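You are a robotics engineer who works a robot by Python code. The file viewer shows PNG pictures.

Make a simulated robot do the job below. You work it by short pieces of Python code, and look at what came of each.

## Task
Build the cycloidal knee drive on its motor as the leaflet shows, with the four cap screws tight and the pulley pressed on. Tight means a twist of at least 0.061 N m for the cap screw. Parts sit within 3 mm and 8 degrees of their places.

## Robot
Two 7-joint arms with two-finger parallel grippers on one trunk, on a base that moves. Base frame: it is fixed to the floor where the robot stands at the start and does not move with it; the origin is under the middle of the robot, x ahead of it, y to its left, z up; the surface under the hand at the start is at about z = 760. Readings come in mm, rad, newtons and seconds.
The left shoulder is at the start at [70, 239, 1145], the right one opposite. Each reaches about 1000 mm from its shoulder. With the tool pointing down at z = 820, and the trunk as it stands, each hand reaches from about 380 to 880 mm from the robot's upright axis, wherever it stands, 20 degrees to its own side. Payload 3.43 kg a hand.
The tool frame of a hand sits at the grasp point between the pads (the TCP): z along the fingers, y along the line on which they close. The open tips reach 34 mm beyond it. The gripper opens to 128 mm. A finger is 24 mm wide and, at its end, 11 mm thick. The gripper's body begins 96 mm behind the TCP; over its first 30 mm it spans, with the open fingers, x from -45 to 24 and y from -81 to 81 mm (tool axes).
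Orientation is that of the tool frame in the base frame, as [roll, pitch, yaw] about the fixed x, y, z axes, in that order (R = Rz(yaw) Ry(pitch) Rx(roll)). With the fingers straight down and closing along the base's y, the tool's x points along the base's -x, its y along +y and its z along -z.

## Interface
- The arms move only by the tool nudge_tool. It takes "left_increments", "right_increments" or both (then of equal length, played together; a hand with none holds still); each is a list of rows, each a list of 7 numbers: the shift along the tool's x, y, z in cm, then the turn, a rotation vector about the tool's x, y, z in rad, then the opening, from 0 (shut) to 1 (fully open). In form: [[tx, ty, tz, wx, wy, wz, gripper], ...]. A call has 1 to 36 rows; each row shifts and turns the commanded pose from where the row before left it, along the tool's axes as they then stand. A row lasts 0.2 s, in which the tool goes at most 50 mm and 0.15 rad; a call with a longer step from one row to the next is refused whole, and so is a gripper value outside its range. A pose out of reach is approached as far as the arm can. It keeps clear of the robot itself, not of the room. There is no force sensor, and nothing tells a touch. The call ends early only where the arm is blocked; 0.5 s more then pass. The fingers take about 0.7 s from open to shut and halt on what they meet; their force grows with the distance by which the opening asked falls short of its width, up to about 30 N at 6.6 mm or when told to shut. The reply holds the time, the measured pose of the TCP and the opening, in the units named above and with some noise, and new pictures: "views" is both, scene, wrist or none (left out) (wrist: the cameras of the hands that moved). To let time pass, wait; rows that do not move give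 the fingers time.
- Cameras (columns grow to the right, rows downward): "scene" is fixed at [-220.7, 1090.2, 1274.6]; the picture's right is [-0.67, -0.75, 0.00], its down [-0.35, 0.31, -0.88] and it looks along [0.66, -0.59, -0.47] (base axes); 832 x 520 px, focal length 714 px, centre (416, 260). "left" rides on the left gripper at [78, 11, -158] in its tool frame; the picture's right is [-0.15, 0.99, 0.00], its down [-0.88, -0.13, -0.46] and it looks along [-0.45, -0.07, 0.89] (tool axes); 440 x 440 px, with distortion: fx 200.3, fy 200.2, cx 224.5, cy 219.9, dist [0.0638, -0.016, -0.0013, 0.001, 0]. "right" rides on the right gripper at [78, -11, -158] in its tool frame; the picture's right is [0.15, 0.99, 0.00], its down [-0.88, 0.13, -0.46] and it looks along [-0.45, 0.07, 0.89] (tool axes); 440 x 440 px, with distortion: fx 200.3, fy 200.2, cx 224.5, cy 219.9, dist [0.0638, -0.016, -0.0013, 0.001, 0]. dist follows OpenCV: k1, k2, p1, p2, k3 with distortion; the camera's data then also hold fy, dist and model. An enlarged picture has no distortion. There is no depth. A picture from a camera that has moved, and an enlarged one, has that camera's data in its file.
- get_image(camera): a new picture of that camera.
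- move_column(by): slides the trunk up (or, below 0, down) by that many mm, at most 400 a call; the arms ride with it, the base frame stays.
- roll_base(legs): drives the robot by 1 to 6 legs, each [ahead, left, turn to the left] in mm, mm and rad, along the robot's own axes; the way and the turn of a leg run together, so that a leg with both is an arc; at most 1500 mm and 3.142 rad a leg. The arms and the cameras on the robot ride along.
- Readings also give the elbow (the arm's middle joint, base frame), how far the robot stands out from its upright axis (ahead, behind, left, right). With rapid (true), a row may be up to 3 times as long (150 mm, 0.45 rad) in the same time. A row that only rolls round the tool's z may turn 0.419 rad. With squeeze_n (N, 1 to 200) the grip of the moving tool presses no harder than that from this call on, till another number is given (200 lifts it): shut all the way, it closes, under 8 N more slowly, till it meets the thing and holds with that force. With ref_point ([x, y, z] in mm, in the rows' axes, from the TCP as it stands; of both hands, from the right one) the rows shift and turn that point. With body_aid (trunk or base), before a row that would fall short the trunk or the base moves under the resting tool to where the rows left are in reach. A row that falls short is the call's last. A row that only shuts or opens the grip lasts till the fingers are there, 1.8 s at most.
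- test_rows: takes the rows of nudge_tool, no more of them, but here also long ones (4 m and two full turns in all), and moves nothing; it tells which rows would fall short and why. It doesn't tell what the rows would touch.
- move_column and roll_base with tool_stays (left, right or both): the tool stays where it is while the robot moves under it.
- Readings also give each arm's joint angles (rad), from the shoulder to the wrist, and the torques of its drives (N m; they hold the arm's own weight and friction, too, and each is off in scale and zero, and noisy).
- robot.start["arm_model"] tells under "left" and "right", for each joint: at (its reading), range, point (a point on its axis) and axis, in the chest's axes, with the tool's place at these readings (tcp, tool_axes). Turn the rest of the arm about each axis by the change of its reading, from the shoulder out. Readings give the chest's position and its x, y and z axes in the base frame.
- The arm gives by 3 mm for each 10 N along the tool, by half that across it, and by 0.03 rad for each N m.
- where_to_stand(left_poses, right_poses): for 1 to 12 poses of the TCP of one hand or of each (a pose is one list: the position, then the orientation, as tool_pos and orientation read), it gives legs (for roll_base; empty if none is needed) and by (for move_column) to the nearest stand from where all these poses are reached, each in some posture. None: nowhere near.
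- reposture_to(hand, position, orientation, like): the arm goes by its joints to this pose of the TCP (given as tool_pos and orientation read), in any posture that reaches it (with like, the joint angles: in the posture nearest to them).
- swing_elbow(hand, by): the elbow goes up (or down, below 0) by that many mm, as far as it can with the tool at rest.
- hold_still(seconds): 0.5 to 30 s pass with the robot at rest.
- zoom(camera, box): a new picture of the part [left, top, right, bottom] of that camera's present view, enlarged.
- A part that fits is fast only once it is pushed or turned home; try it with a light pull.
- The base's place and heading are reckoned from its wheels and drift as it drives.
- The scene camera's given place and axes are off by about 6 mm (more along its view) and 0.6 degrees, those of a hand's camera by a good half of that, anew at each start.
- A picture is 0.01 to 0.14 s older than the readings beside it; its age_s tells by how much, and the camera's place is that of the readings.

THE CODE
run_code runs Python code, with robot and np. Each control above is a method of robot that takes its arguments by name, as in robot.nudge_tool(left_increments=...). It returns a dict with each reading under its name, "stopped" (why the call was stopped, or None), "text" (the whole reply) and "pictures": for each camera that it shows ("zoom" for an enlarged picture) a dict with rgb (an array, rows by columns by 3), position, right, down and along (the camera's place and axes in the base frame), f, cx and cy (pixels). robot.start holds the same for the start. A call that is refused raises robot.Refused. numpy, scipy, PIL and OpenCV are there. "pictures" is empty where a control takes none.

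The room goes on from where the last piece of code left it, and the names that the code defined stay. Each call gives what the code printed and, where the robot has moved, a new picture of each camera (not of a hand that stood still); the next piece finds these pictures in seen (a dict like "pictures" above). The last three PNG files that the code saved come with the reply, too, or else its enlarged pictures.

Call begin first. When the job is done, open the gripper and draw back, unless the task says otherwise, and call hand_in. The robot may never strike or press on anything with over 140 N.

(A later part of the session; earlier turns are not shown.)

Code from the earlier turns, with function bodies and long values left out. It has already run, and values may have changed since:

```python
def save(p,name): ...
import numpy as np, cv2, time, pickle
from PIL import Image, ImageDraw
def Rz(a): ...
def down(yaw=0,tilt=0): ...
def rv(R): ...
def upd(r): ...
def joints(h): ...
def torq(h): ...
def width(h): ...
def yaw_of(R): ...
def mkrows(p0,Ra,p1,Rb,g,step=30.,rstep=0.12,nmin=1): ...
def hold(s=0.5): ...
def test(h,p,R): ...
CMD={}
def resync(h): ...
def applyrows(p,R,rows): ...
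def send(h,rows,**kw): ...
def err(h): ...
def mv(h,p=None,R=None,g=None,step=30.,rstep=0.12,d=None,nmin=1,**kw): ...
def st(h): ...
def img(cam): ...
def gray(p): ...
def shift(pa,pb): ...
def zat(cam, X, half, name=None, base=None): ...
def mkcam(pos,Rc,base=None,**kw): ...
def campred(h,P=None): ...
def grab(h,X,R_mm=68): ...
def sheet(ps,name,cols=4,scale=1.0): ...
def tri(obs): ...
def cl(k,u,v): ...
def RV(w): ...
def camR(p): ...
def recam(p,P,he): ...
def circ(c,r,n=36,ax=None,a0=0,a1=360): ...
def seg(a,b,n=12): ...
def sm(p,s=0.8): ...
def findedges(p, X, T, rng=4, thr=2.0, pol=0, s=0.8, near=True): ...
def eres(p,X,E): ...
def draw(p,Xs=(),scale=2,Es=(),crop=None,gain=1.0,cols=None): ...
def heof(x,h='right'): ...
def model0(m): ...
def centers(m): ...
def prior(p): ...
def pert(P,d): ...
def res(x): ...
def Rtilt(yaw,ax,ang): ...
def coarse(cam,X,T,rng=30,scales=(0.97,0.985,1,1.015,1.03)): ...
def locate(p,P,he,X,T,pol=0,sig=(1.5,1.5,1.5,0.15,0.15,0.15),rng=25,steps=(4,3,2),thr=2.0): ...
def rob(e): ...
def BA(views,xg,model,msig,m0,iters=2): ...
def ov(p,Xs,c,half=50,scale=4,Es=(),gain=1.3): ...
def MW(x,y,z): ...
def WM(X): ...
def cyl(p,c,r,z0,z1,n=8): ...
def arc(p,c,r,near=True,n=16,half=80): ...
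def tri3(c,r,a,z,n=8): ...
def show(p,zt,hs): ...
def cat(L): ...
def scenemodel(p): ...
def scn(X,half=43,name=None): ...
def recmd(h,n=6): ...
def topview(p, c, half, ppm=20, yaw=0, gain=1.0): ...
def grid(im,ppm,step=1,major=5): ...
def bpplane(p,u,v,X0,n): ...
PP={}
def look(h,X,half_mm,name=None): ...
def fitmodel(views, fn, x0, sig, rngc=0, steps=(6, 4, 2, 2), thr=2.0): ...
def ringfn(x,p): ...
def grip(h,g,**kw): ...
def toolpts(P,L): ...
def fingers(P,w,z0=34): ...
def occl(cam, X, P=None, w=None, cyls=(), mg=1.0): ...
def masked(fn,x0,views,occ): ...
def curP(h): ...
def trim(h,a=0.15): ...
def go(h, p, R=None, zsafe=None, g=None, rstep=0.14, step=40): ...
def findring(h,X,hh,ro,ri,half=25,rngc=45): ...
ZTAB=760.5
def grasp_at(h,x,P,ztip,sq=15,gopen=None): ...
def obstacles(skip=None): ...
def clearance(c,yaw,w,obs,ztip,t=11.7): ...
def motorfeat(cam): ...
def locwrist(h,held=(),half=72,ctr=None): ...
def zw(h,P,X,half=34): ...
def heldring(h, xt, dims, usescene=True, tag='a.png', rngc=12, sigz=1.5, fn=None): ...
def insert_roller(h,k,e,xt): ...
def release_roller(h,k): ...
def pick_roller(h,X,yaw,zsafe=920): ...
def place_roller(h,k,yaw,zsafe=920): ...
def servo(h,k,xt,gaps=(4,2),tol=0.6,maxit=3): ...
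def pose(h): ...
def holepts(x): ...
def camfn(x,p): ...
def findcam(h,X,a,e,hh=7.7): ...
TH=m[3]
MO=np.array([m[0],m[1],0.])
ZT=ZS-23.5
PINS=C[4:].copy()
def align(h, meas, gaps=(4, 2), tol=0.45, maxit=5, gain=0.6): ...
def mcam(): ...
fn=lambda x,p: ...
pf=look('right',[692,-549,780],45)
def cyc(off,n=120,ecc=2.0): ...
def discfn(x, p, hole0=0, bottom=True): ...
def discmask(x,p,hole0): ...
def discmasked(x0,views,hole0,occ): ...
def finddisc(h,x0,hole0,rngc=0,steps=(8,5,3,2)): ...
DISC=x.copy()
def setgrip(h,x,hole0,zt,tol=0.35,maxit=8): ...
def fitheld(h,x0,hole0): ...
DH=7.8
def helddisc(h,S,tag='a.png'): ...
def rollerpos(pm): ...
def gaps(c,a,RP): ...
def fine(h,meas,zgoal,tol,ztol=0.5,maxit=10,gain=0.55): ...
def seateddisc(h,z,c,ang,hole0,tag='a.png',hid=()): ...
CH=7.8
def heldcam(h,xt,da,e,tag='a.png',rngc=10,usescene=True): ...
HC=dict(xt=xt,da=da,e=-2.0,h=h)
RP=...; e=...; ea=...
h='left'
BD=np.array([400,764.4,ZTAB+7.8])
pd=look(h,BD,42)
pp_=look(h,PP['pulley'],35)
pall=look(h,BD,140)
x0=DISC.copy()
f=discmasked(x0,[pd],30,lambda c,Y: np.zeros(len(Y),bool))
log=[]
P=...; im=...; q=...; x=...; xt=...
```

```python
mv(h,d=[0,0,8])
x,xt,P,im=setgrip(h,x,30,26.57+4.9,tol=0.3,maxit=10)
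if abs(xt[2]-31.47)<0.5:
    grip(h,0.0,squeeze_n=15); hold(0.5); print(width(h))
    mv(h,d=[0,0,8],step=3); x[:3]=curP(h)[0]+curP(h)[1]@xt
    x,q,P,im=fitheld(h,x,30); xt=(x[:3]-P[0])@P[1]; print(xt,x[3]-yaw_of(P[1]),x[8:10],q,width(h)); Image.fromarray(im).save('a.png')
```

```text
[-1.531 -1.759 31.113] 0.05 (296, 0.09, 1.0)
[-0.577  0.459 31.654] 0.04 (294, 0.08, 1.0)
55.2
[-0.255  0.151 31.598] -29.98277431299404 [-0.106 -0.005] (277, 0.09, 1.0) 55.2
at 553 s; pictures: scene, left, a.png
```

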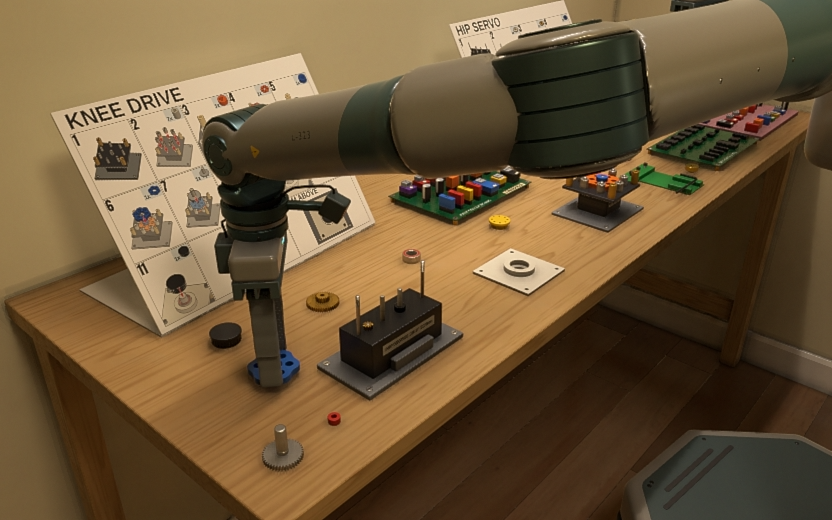

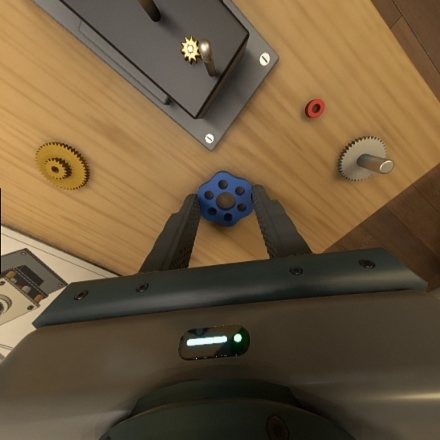

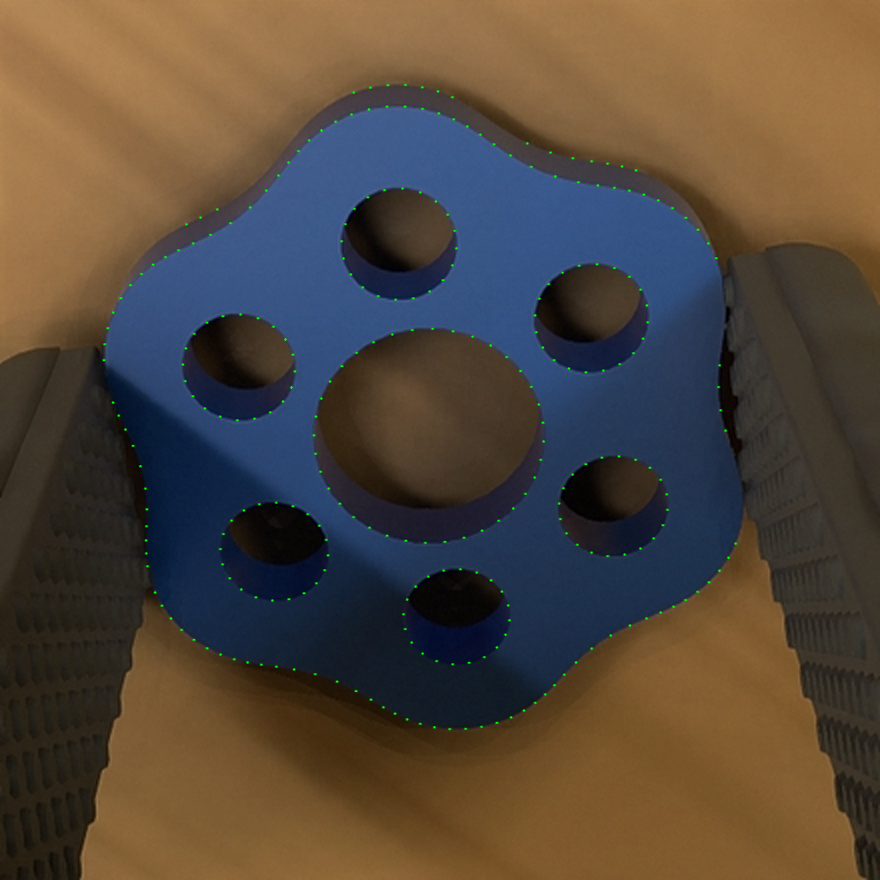

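```python
mv(h,d=[0,0,140],step=20); mv(h,[450,500,945],down(0),step=25); mv(h,[450,250,930],down(-60),step=25)
SB=dict(xt=xt,da=90,hole0=30,target=MW(-0.2,2.0,ZT+16),ang=TH)
go(h,SB['target']+[0,0,14+DH+xt[2]],down(TH-90),step=20)
e,ea=helddisc(h,SB); print(e,ea,SB['xt'],SB['x'][8:10],SB['q'],SB['dw'])
print(gaps(SB['target'],TH,RP))
if np.hypot(e[0],e[1])<4 and SB['q'][2][2]>0.85: e,ea=align(h,lambda: helddisc(h,SB),gaps=(4,1.2),tol=0.3,maxit=8)
```

```text
[-1.662 -1.476 14.194] 0.07306524084276234 [-0.458  0.119 32.117] [-0.251 -0.076] ((137, 0.25, 0.97), (274, 0.13, 0.99), (549, 0.23, 0.98)) [0.    0.26  0.709]
[0.986 0.854 0.894 0.935 0.358 0.662 0.805]
e [0.27  0.408 4.647] 0.07
e [-0.028  0.227  0.984] -0.42
at 568 s; pictures: scene, left, a.png
```

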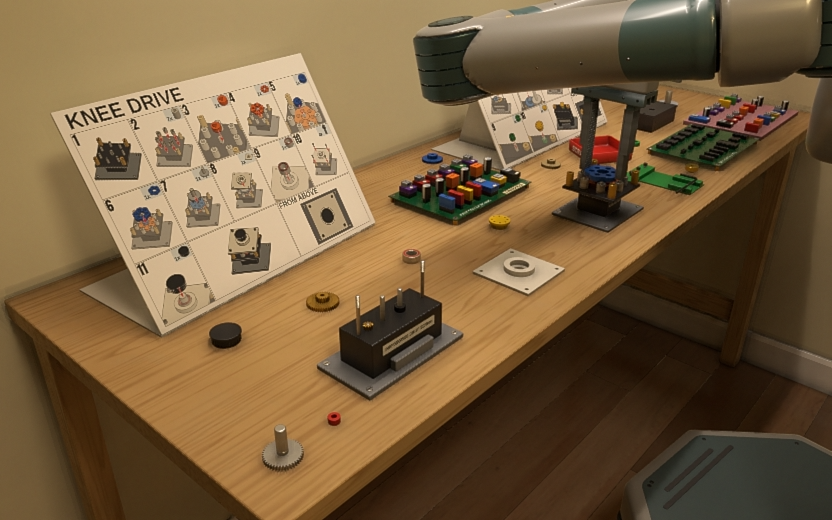

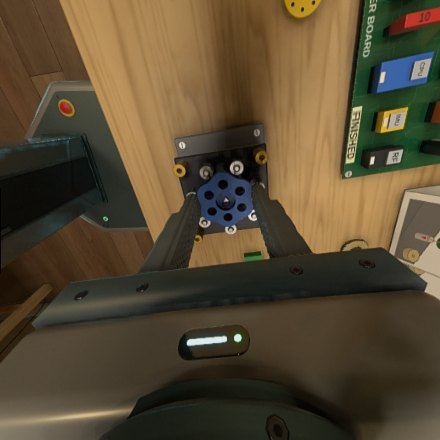

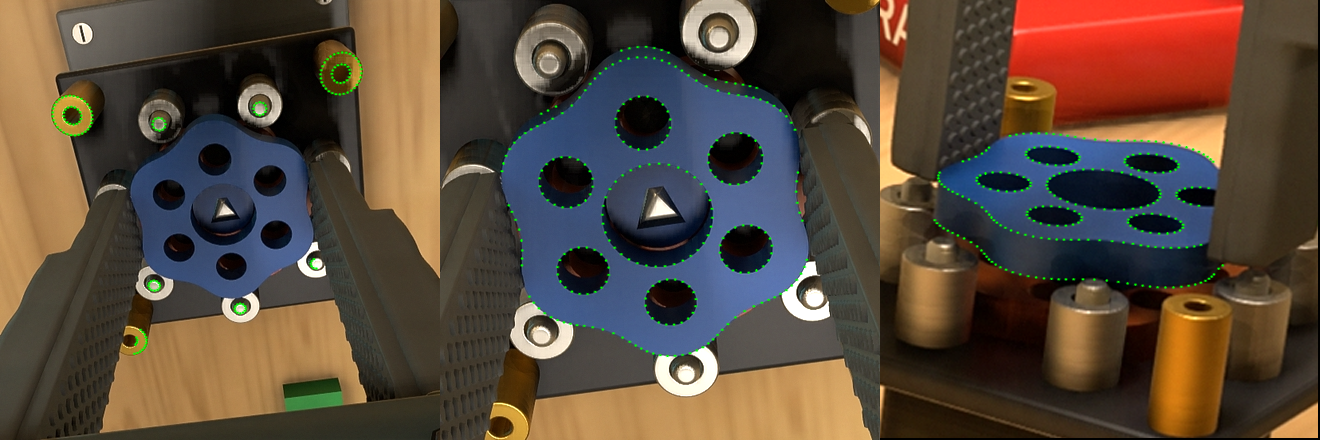

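```python
mv(h,d=[0,-0.1,-1.8],R=Rz(0.3)@CMD[h][1],step=0.9); e,ea=helddisc(h,SB); print(e,ea,SB['xt'],SB['x'][8:10],SB['q'],torq(h))
```

```text
[ 0.676  0.486 -0.771] 0.07232911024597755 [-0.429  0.119 32.036] [-0.113  0.043] ((160, 0.3, 0.93), (275, 0.11, 0.99), (535, 0.29, 0.99)) [17.69 -0.47  8.54  1.66  0.11 -0.31 -0.04]
at 569 s; pictures: scene, a.png
```

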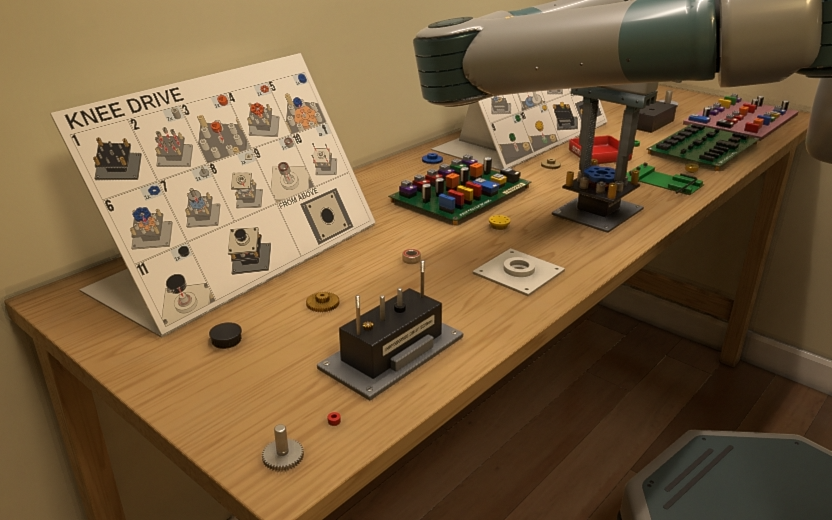

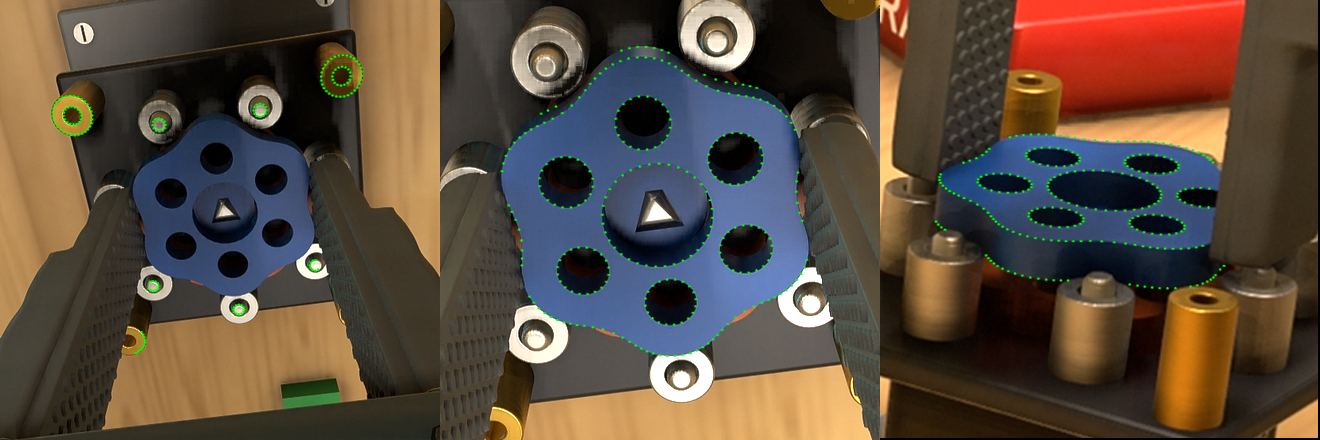

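```python
SB['target']=MW(0,1.85,ZT+16)
e,ea=fine(h,lambda: helddisc(h,SB),-1.4,0.3,0.65,maxit=12); print(SB['xt'],SB['x'][8:10])
if e[2]<-0.6 and np.hypot(e[0],e[1])<0.6:
    grip(h,60/128); hold(1.0)
    BDX=seateddisc(h,ZT+16,SB['target'],TH,30)
```

```text
e [ 0.507  0.601 -0.697] 0.07
e [ 0.004  0.006 -1.545] 0.07
[-0.427  0.123 32.027] [-0.122  0.039]
disc [ 0.052  2.118 16.6  ] ang 0.09 tilt [0.097 0.055] (287, 0.1, 0.98)
at 573 s; pictures: scene, left, a.png
```

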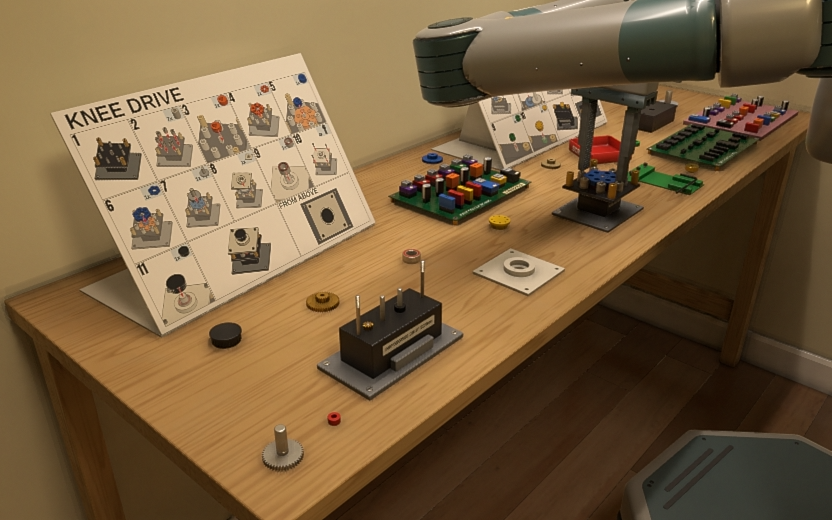

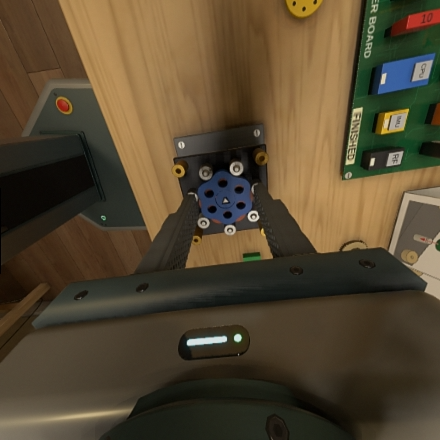

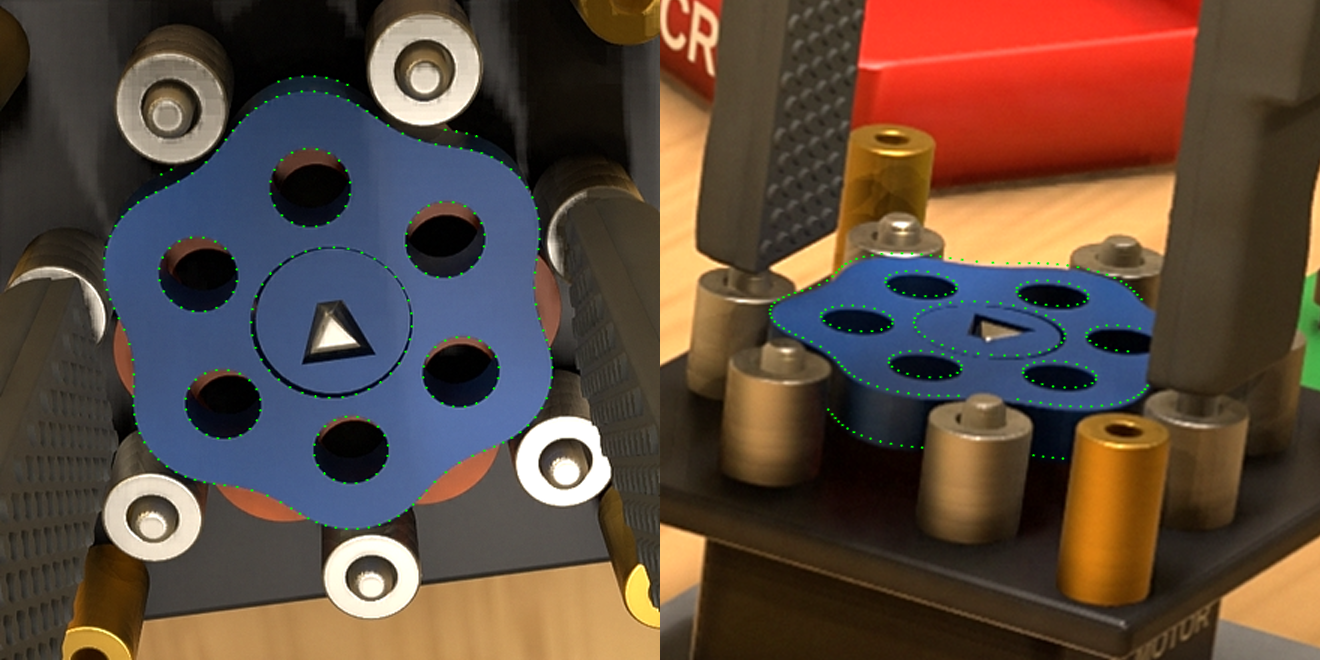

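```python
mv(h,d=[0,0,25],step=8); go(h,[511,82,900],down(0),zsafe=910,g=0.6); hold(0.5)
P,pm,q,d=locwrist(h); pz=zw(h,P,[MO[0],MO[1],ZT+12],36); PTOP=pz; print(pz['position'])
x0=DISC.copy(); x0[:3]=MW(0,2,ZT+16); x0[3]=TH; x0[8:10]=0
f=discmasked(x0,[pz],30,lambda cam,Y: occl(cam,Y,None,None,obstacles()))
x,q1,Es=fitmodel([pz],f,x0,[3,3,4,3,.001,.001,.001,.001,.01,.01,.01],steps=(5,3,2)); print('blue',WM(x[:3])-[0,0,ZT],x[3]-TH,q1); BDX=x
Image.fromarray(topview(pz,[MO[0],MO[1],ZT+8],34,13,TH,1.6)).save('a.png')
go(h,[500,420,1030],down(0),g=0.6)
h='right'
go(h,[600,-480,930],down(-40),g=40/128); go(h,[692,-549,900],down(-60)); hold(0.5); st(h)
pf1=look(h,[692,-549,785],45)
mv(h,[665,-500,900],down(-60)); hold(0.5); pf2=look(h,[692,-549,785],45)
psf=scn([692,-549,790],43)
sheet([pf1,pf2,psf['rgb'][40:480,196:636]],'b.png',scale=1.4)
```

```text
[ 433.036   93.31  1064.112]
blue [-0.044  1.954 16.056] 0.007512690324598559 (271, 0.21, 0.97)
right p [ 691.2 -548.6  900.8] yaw -60.0 z [-0.001  0.001 -1.   ] err [-0.8  0.4  0.8] [0.038 0.049 0.035] w 40.5 q [ 1.475  0.944 -1.393  1.105 -1.665  1.634 -1.943]
at 589 s; pictures: scene, right, left, a.png, b.png
```

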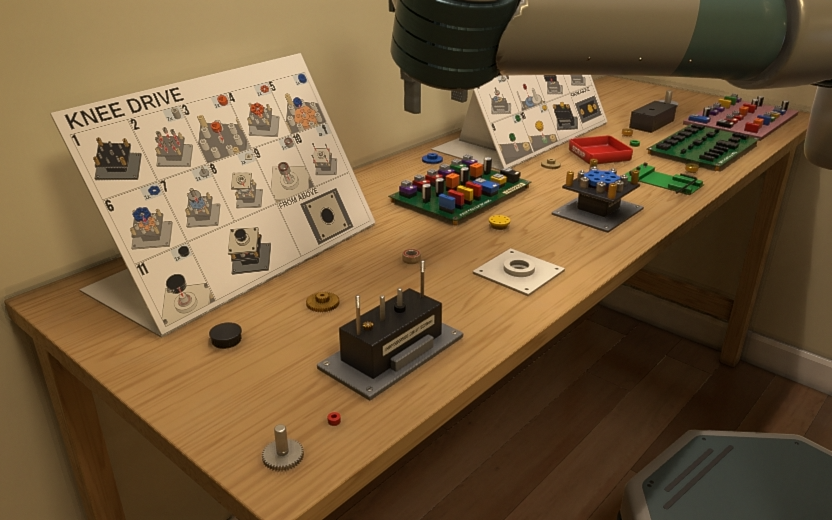

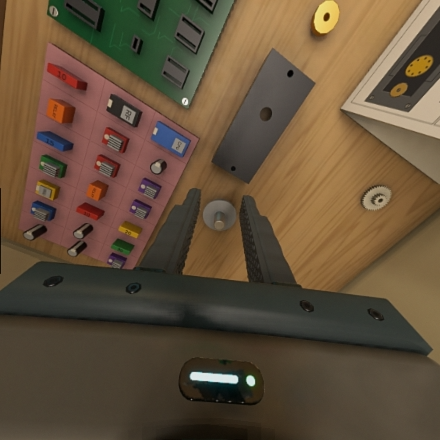

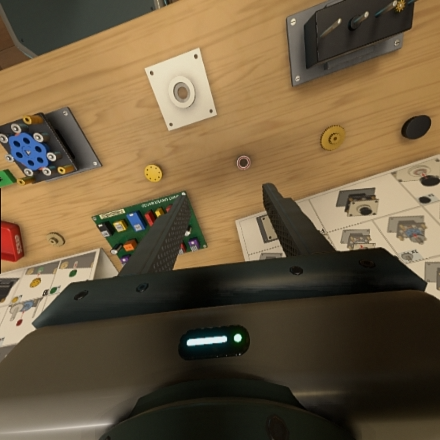

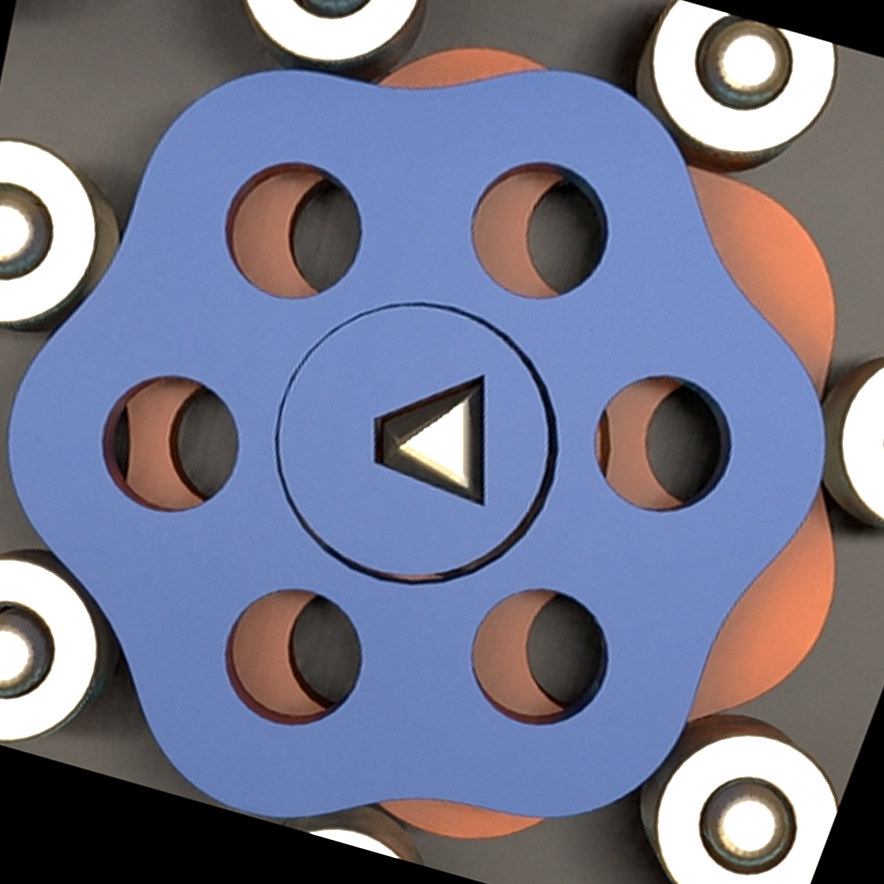

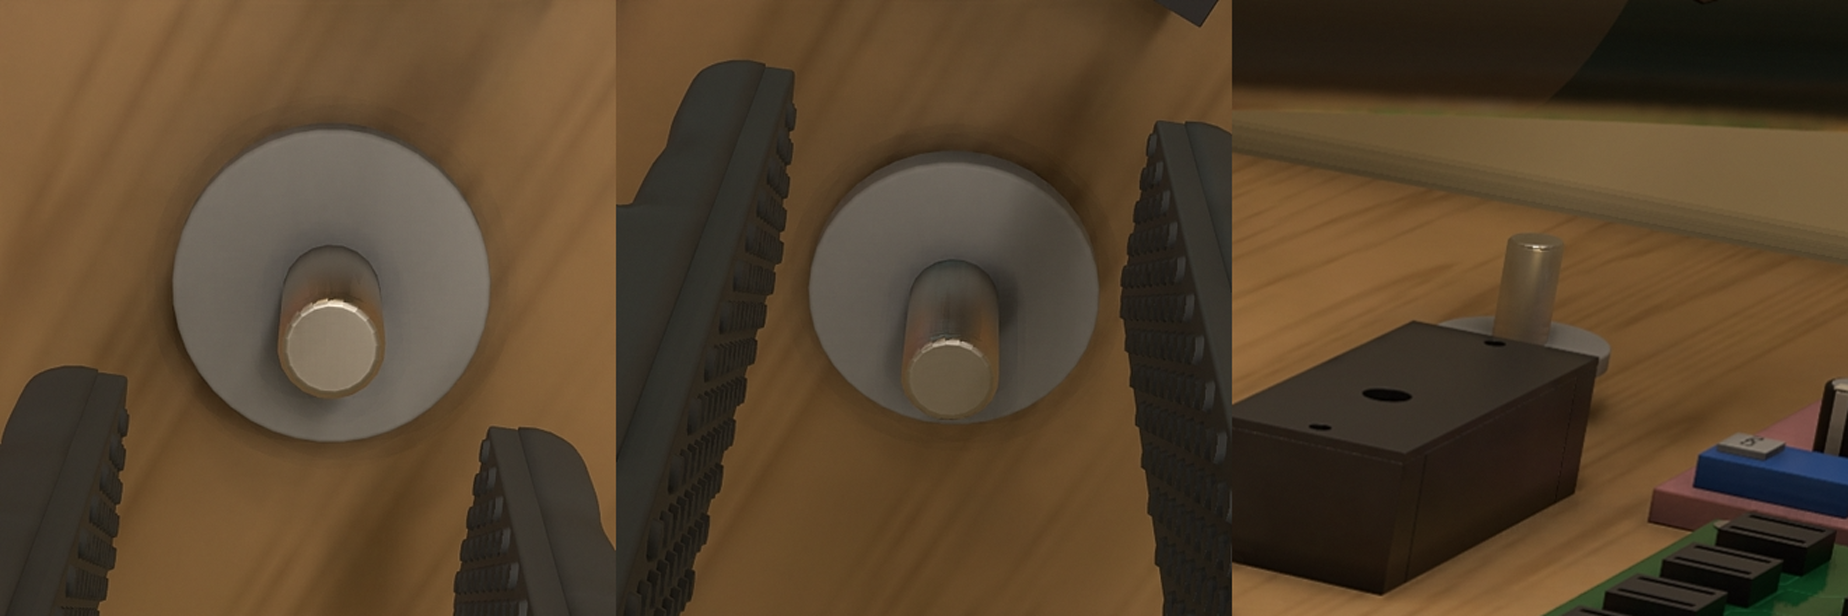

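```python
def flfn(x,p):
    cx,cy,zd,Rd,hs,rt,rs,th=x[:8]
    return cat([circ([cx,cy,zd],Rd,60),circ([cx,cy,zd+hs],rt,24),arc(p,[cx,cy,zd],rs,True,12,70),cyl(p,[cx,cy],rs,zd+2,zd+hs-2,8)])
c1=tri([(pf1,331/1.4,284/1.4),(pf2,(953-616)/1.4,292/1.4),(pf,520/2,445/2)]); c2=tri([(pf1,331/1.4,348/1.4),(pf2,(950-616)/1.4,380/1.4),(pf,362/2,503/2)]); print(c1,c2)
for v in (pf1,pf2,pf):
    x0=np.r_[c1[0],24.8,c2[0][2]-c1[0][2],6.8,8,5]
    f=masked(flfn,x0,[v],lambda cam,Y: occl(cam,Y,None,None,[(c1[0],8,c1[0][2],c2[0][2])]))
    x,q,Es=fitmodel([v],f,x0,[3,3,.01,1,3,.5,.5,1],rngc=15,steps=(5,3,2)); print(x,q)
FL=x.copy()
```

```text
(array([ 694.366, -545.139,  778.131]), [0.4, 0.83, 0.97]) (array([ 695.424, -546.331,  808.064]), [0.47, 0.88, 0.86])
[ 695.082 -546.518  778.131   25.991   31.115    6.497    7.955    5.   ] (111, 0.17, 0.95)
[ 696.013 -546.539  778.131   26.      30.88     6.553    7.947    5.   ] (109, 0.17, 0.97)
[ 695.055 -544.758  778.131   25.965   32.021    6.966    7.939    5.   ] (101, 0.24, 0.87)
at 589 s; pictures: none, as the robot has not moved
```

```python
def findfl(h,x0,rngc=25):
    hold(0.5); p=look(h,x0[:3]+[0,0,10],40); P=prior(p); w=width(h)
    f=masked(flfn,x0,[p],lambda cam,Y: occl(cam,Y,P,w,[(x0,8,x0[2],x0[2]+31)]))
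    x,q,Es=fitmodel([p],f,x0,[5,5,5,.001,.5,.3,.05,1],rngc=rngc,steps=(5,3,2))
    return x,q,P,draw(p,[f(x,p)[0]],1.5,gain=1.4)
x0=np.array([695.5,-546.3,778.5,26,31,6.5,7.95,5])
go(h,[695.5,-546.3,810+34+10],down(-60),g=36/128)
x,q,P,im=findfl(h,x0); xt=(x[:3]-P[0])@P[1]; print(x,q,xt)
mv(h,d=[x[0]-P[0][0],x[1]-P[0][1],0]); mv(h,d=[0,0,x[2]+9+34-P[0][2]],step=8)
x,q,P,im=findfl(h,x,12); xt=(x[:3]-P[0])@P[1]; print(x,q,xt)
mv(h,d=[x[0]-P[0][0],x[1]-P[0][1],0]); grip(h,0.0,squeeze_n=25); hold(0.5); print(width(h))
mv(h,d=[0,0,10],step=5); x[:3]=curP(h)[0]+curP(h)[1]@[0,0,xt[2]]
x,q,P,im=findfl(h,x,12); xtf=(x[:3]-P[0])@P[1]; print(x,q,xtf); Image.fromarray(im).save('a.png')
mv(h,d=[0,0,90],step=15); mv(h,[560,-380,930],step=25); mv(h,[460,-100,930],down(-55),step=25)
go(h,[MO[0],MO[1],ZT+16+15+21+xtf[2]],down(-55),step=20); hold(0.5)
ps=scn([MO[0],MO[1],850],43); Image.fromarray(draw(ps,[],3,crop=[260,110,570,420],gain=1.6)).save('b.png')
```

```text
[ 694.599 -545.118  778.187   26.      31.001    6.509    7.919    5.   ] (84, 0.18, 0.95) [ 1.824 -0.467 76.262]
[ 695.082 -545.932  778.253   26.      30.953    6.495    7.894    5.   ] (69, 0.17, 0.99) [-1.192 -0.312 42.966]
14.8
[ 694.907 -545.932  788.585   26.      30.986    6.487    7.856    5.   ] (64, 0.2, 0.98) [-0.327 -0.075 42.784]
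at 609 s; pictures: scene, right, a.png, b.png
```

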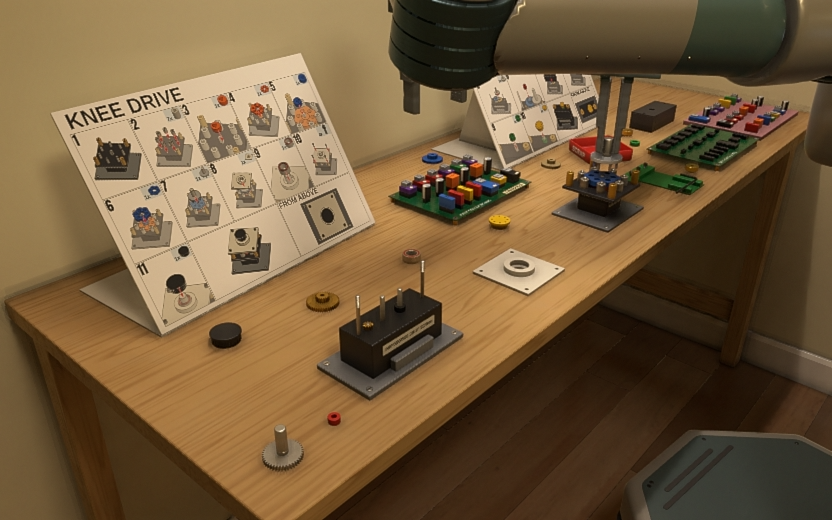

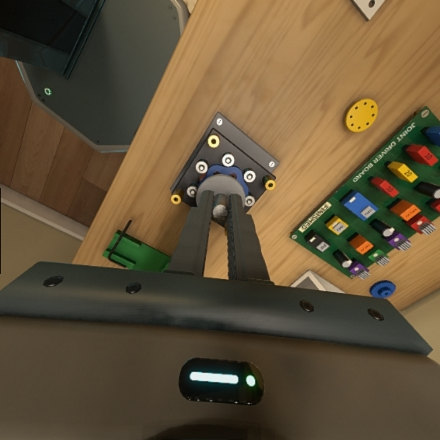

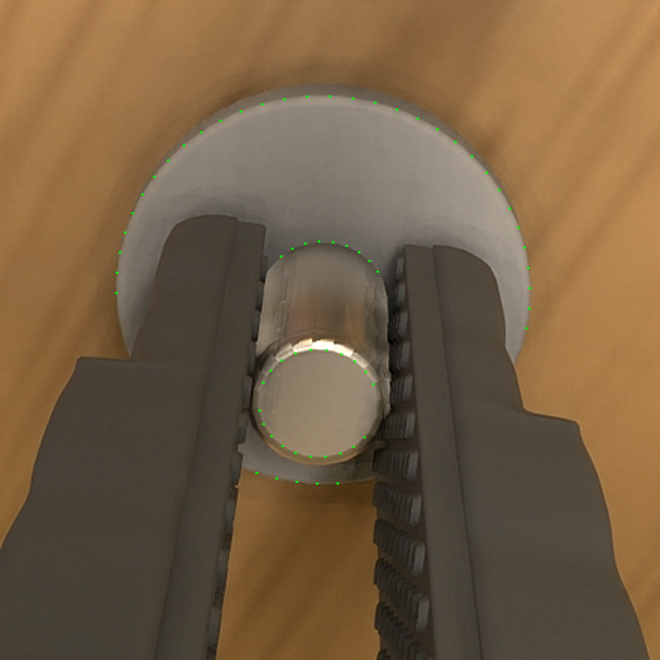

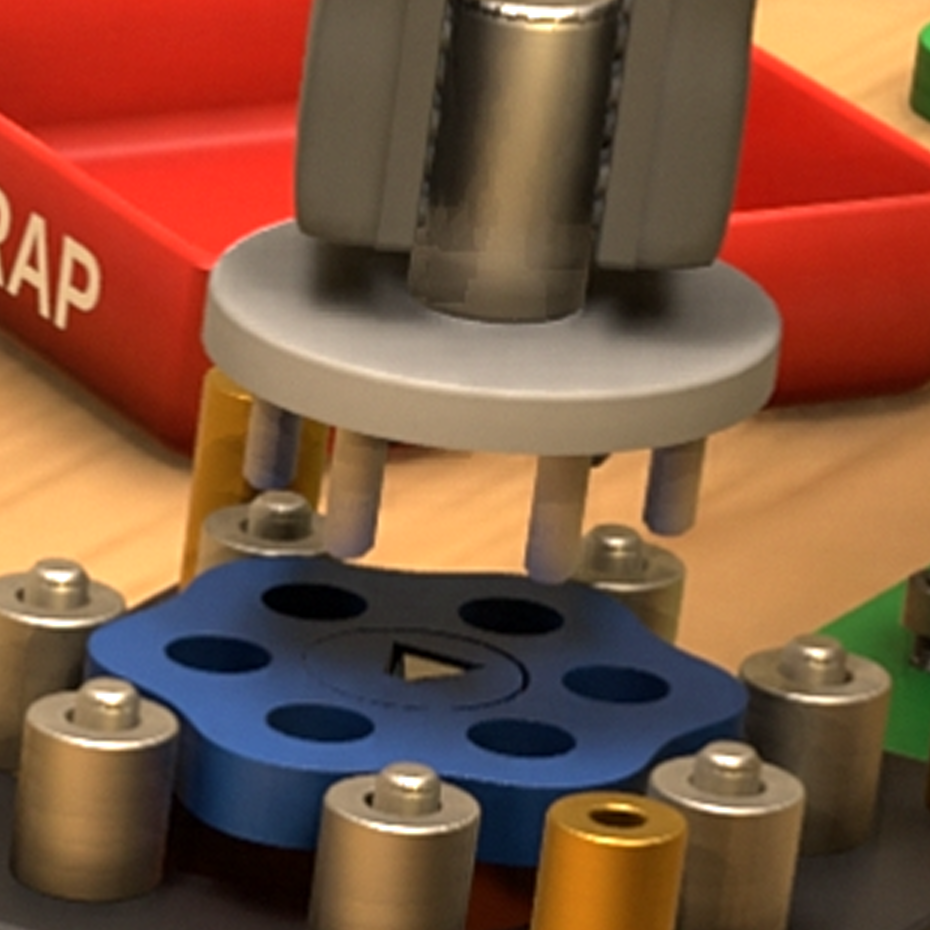

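```python
def flfull(x,p):
    cx,cy,zd,ph,tx,ty,Rd,hs,th,Lp,rp,Rh=x[:12]; c=np.array([cx,cy,zd])
    L=[circ(c,Rd-0.25,60),circ(c+[0,0,hs],6.5,24),arc(p,c,7.95,True,12,70),cyl(p,c,7.95,zd+1,zd+hs-2,10),arc(p,c-[0,0,th],Rd-0.15,True,30,75),cyl(p,c,Rd,zd-th+.5,zd-.5,3)]
    for k in range(6):
        q=c+Rz(ph+60*k)@[Rh,0,0]; L+=[cyl(p,q,rp,zd-th-Lp+1.5,zd-th,12),arc(p,q-[0,0,th+Lp],rp-0.8,True,4,40)]
    X,T=cat(L); R=RV(np.radians([tx,ty,0])); return (X-c)@R.T+c,T@R.T
def heldfl(h,S,tag='a.png',free=False):
    hold(0.5); P0=curP(h); c=P0[0]+P0[1]@S['xt']
    P,pm,q,d=locwrist(h,[(c,27.5,c[2]-5,c[2])]); c=P[0]+P[1]@S['xt']; w=width(h); yw=yaw_of(P[1])
    views=[zw(h,P,c,36),scn(c-[0,0,8])]
    x0=np.r_[c,yw+S['da'],0,0,S['dims']]; th=x0[8]
    def occ(cam,Y):
        hid=occl(cam,Y,P,w+1.2,obstacles()+[(c,7.5,c[2],c[2]+30),(BDX,30,ZT,ZT+16.3)],mg=0.6)
        low=Y[:,2]<c[2]-th-0.3
        return hid|(low&occl(cam,Y,None,None,[(c,26.7,c[2]-th-.5,c[2])]))
    f=masked(flfull,x0,views,occ)
    sig=[3,3,2,8,1,1]+([.3,.5,.7,1.5,.3,.001] if free else [.001]*6)
    x,q2,Es=fitmodel(views,f,x0,sig,steps=(8,5,3,2) if free else (5,3,2))
    sheet([draw(pm,[pm['X']],1.5,gain=1.4),draw(views[0],[f(x,views[0])[0]],1.5,gain=1.4),ov(views[1],[f(x,views[1])[0]],x[:3]-[0,0,6],110,3,gain=1.7)],tag,scale=0.85)
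    S.update(xt=(x[:3]-P[0])@P[1],da=x[3]-yw,x=x,q=(q,q2),P=P,dims=x[6:12])
    tipc=x[:3]+RV(np.radians([x[4],x[5],0]))@[0,0,-x[8]-x[9]]
    return tipc-S['target'],(x[3]-S['ang']+30)%60-30
SF=dict(xt=xtf,da=TH+30+55,dims=np.array([26,31,5,13,2.5,18.33]),target=MW(0,-0.15,ZT+16),ang=TH+30)
for i in range(2):
    e,ea=heldfl(h,SF,free=True); print(e,ea,SF['xt'],SF['x'][4:],SF['q'])
```

```text
[-2.155  0.455 16.574] -7.59588940655652 [-0.157 -0.085 42.074] [-0.091 -0.067 26.222 30.812  5.413 14.972  2.358 18.33 ] ((205, 0.14, 1.0), (272, 0.2, 0.9))
[-2.14   0.444 16.566] -7.603955871124079 [-0.156 -0.089 42.068] [-0.132 -0.08  26.221 30.812  5.419 14.999  2.349 18.33 ] ((205, 0.15, 1.0), (280, 0.2, 0.89))
at 610 s; pictures: scene, a.png
```

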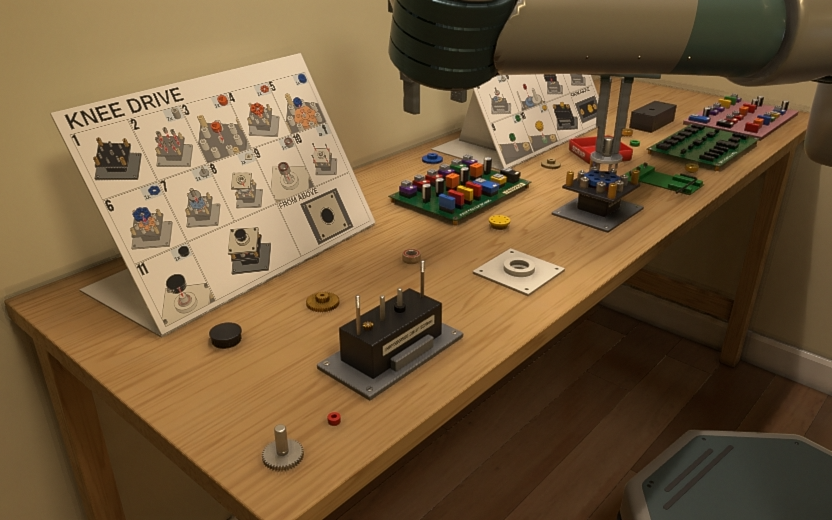

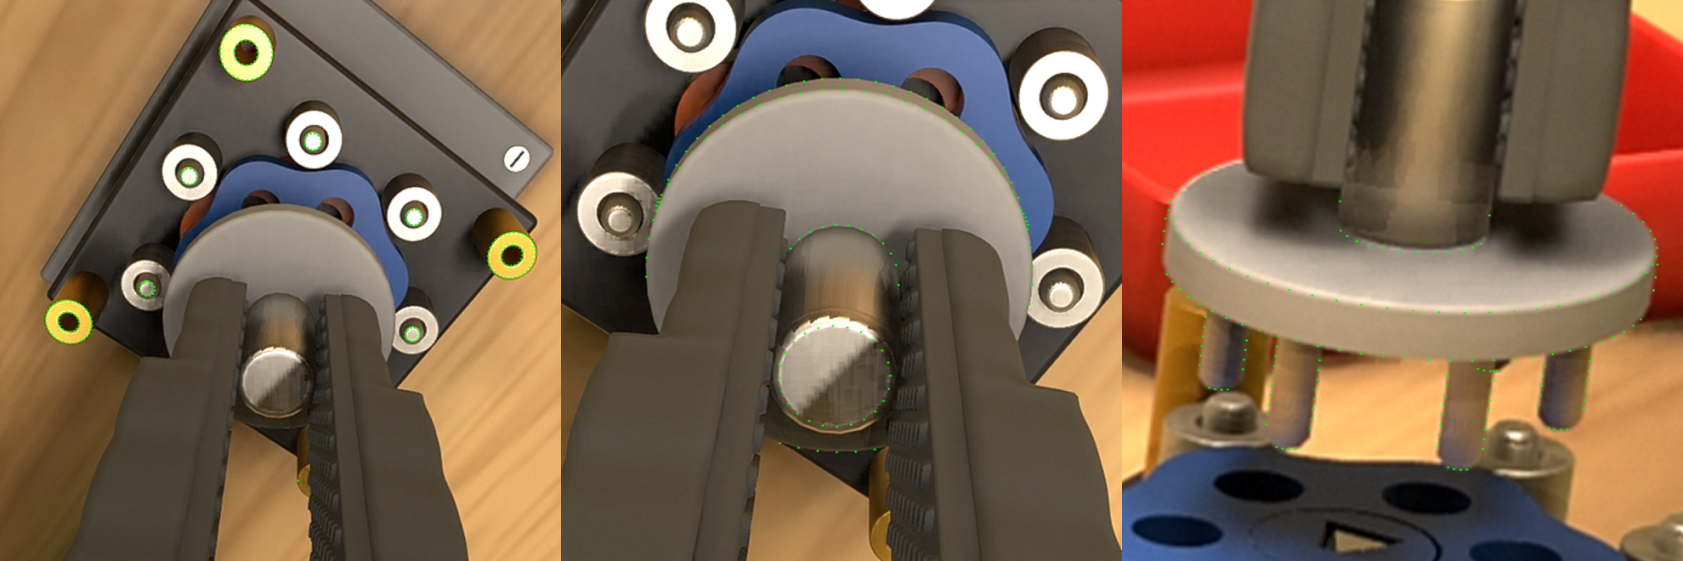

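```python
e,ea=align(h,lambda: heldfl(h,SF),gaps=(7,2),tol=0.35,maxit=8); print(SF['xt'],SF['x'][4:6],SF['q'])
```

```text
e [0.662 0.212 6.781] -0.53
e [0.149 1.376 1.259] 0.13
e [ 0.515 -0.003  2.359] 0.19
e [-0.652  0.102  2.107] 0.17
e [0.043 0.372 2.889] 0.12
e [ 1.015 -0.133  1.584] -0.04
e [-0.46  -0.72   1.441] -0.22
e [ 0.22  -0.41   2.408] -0.27
e [0.18  0.451 2.013] -0.01
e [0.543 0.569 1.868] -0.01
[-0.143 -0.12  42.103] [ 0.298 -0.054] ((230, 0.17, 0.98), (256, 0.28, 0.86))
at 621 s; pictures: scene, right, a.png
```

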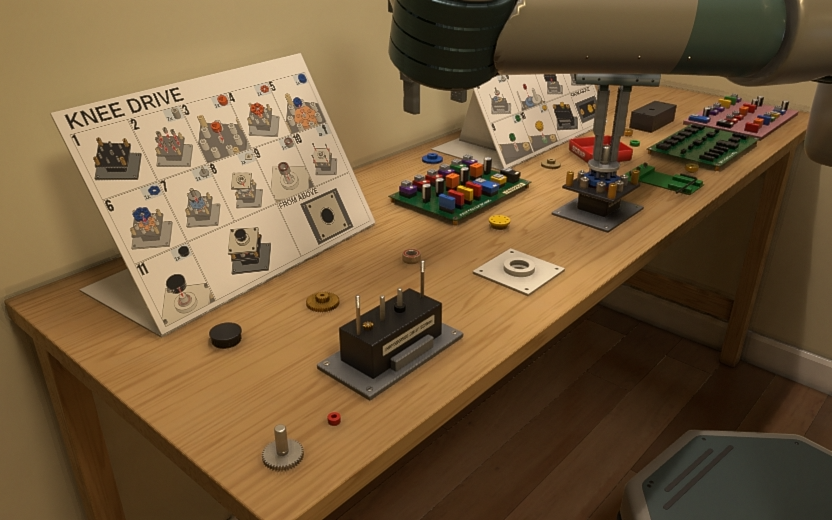

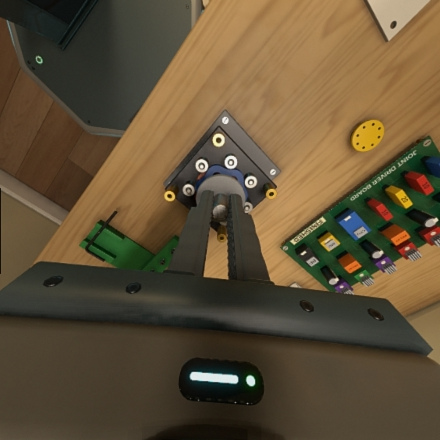

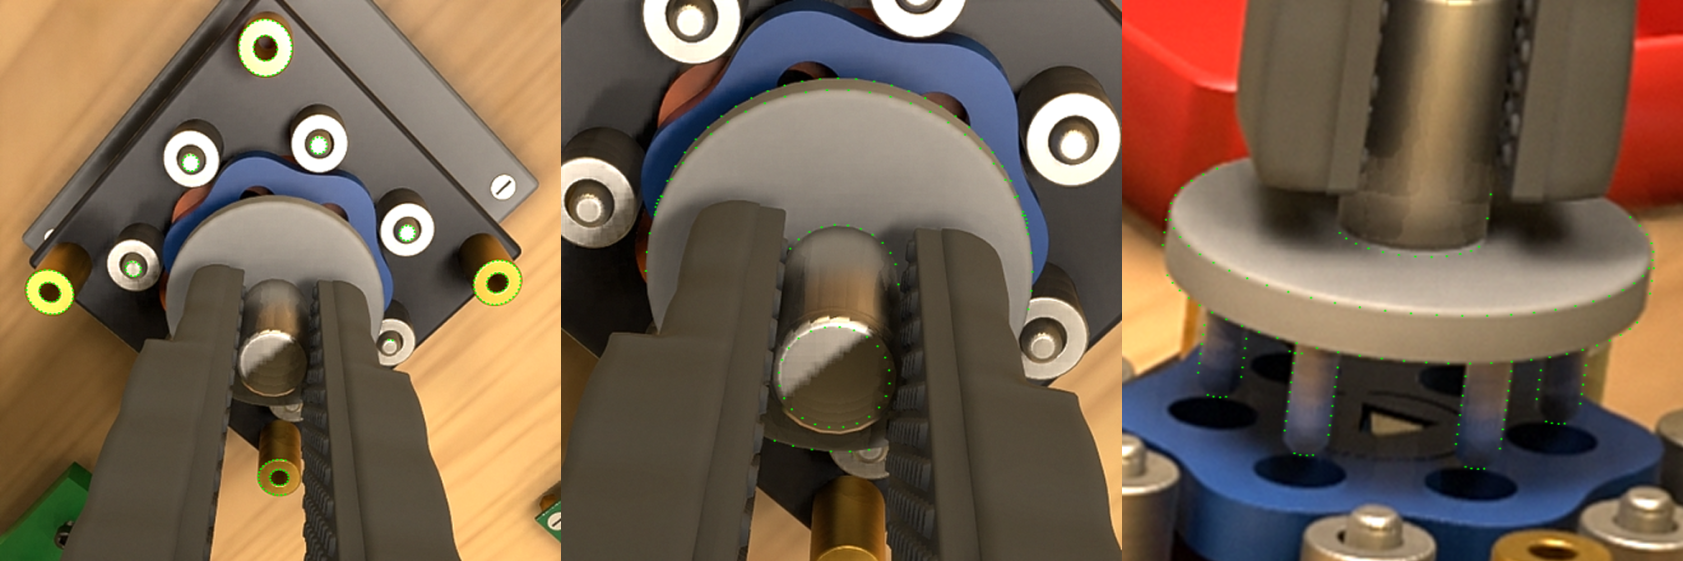

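```python
mf=lambda: heldfl(h,SF)
mv(h,d=[-0.3,0,-e[2]-5],step=1.5); e,ea=mf(); print(e,ea,SF['xt'],SF['x'][4:6])
if e[2]<-3:
    SF['target']=MW(0,-0.45,ZT+16)
    e,ea=fine(h,mf,-5.5,0.5,1.5,maxit=5)
    mv(h,d=[-e[0]*.5,-e[1]*.5,-e[2]-11.5],step=1.5); e,ea=mf(); print(e,ea,SF['xt'],SF['x'][4:6],SF['q'])
```

```text
[ 0.139 -0.237 -5.704] 0.14609853276749618 [-0.143 -0.123 42.063] [ 0.295 -0.085]
[  0.463  -0.213 -11.052] 0.13341899914244948 [-0.159 -0.128 42.085] [ 0.277 -0.104] ((223, 0.19, 1.0), (192, 0.22, 0.9))
at 625 s; pictures: scene, right, a.png
```

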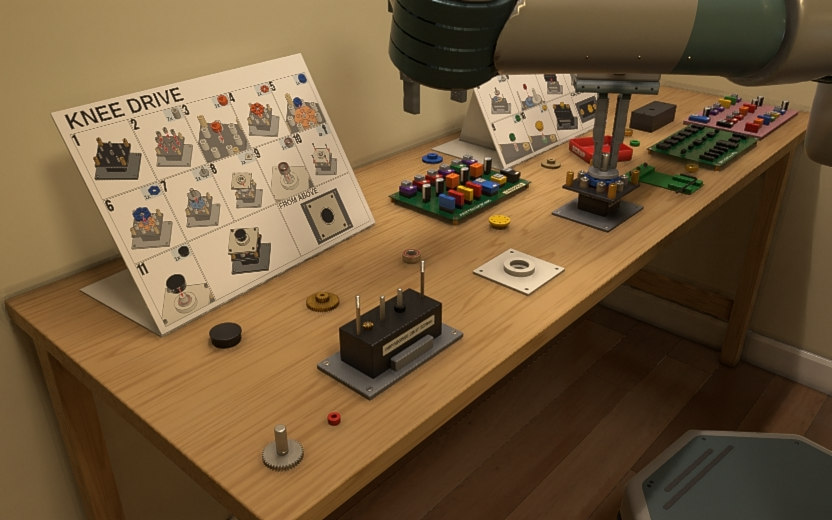

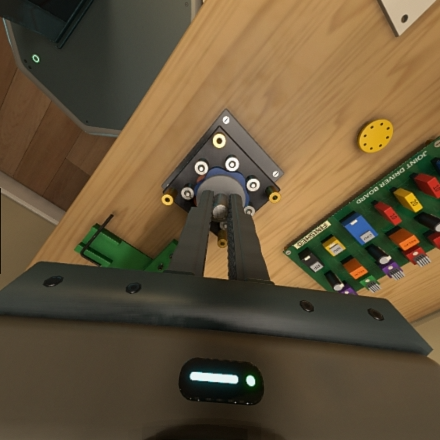

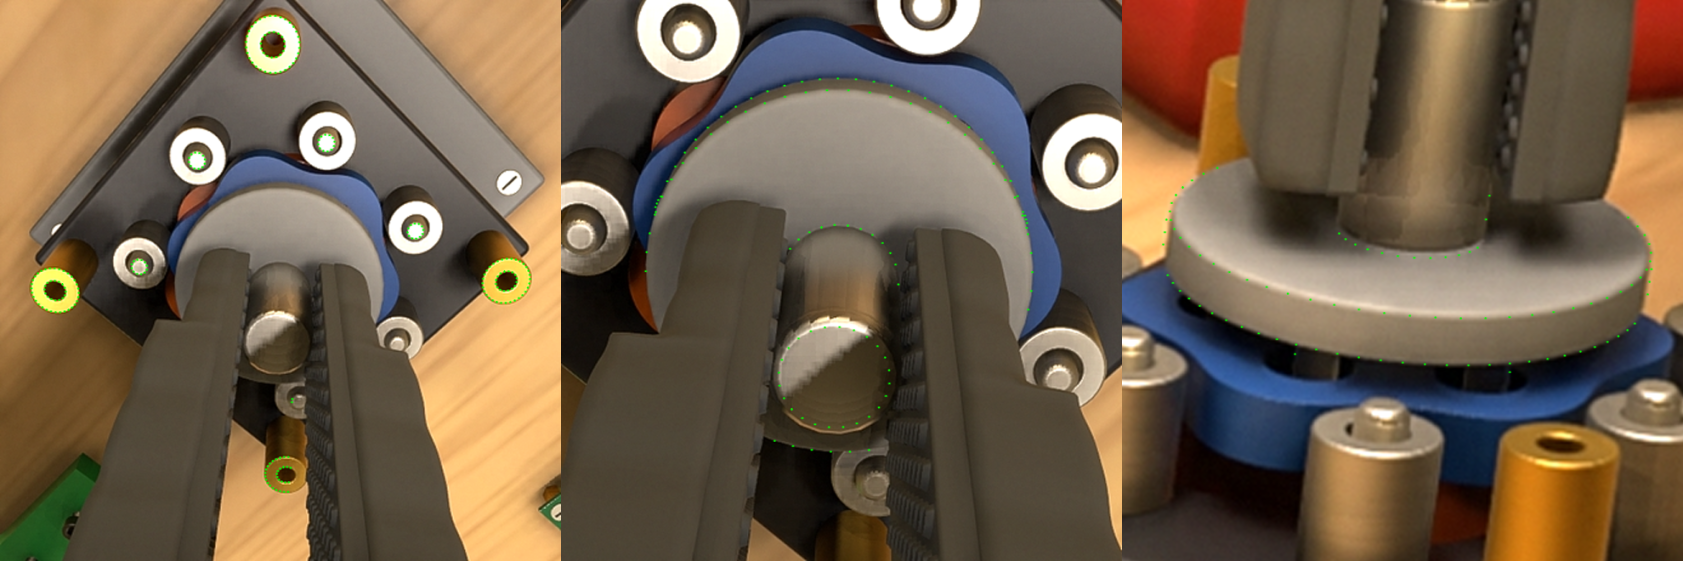

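```python
SF['target']=MW(0,-0.05,ZT+16)
e,ea=fine(h,mf,-14.0,0.25,1.0,maxit=10)
mv(h,d=[0,0,-15.3-e[2]],step=1.0); e,ea=mf(); print(e,ea,SF['xt'],SF['x'][4:6],SF['q'])
```

```text
e [ -0.13   -0.492 -13.082] 0.12
e [  0.187  -0.36  -13.181] 0.1
e [  0.033   0.585 -14.312] 0.12
e [ -0.297  -0.096 -13.435] 0.1
e [  0.357   0.15  -13.593] 0.1
e [ -0.098   0.992 -13.71 ] 0.1
e [  0.504   0.06  -13.876] 0.09
e [  0.501   0.062 -13.855] 0.1
e [  0.108  -0.539 -14.   ] -0.38
e [ -0.365   0.263 -14.091] 0.12
[ -0.435  -0.234 -15.012] 0.11107878560738271 [-0.126 -0.12  42.008] [ 0.219 -0.041] ((220, 0.19, 1.0), (198, 0.29, 0.84))
at 637 s; pictures: scene, right, a.png
```

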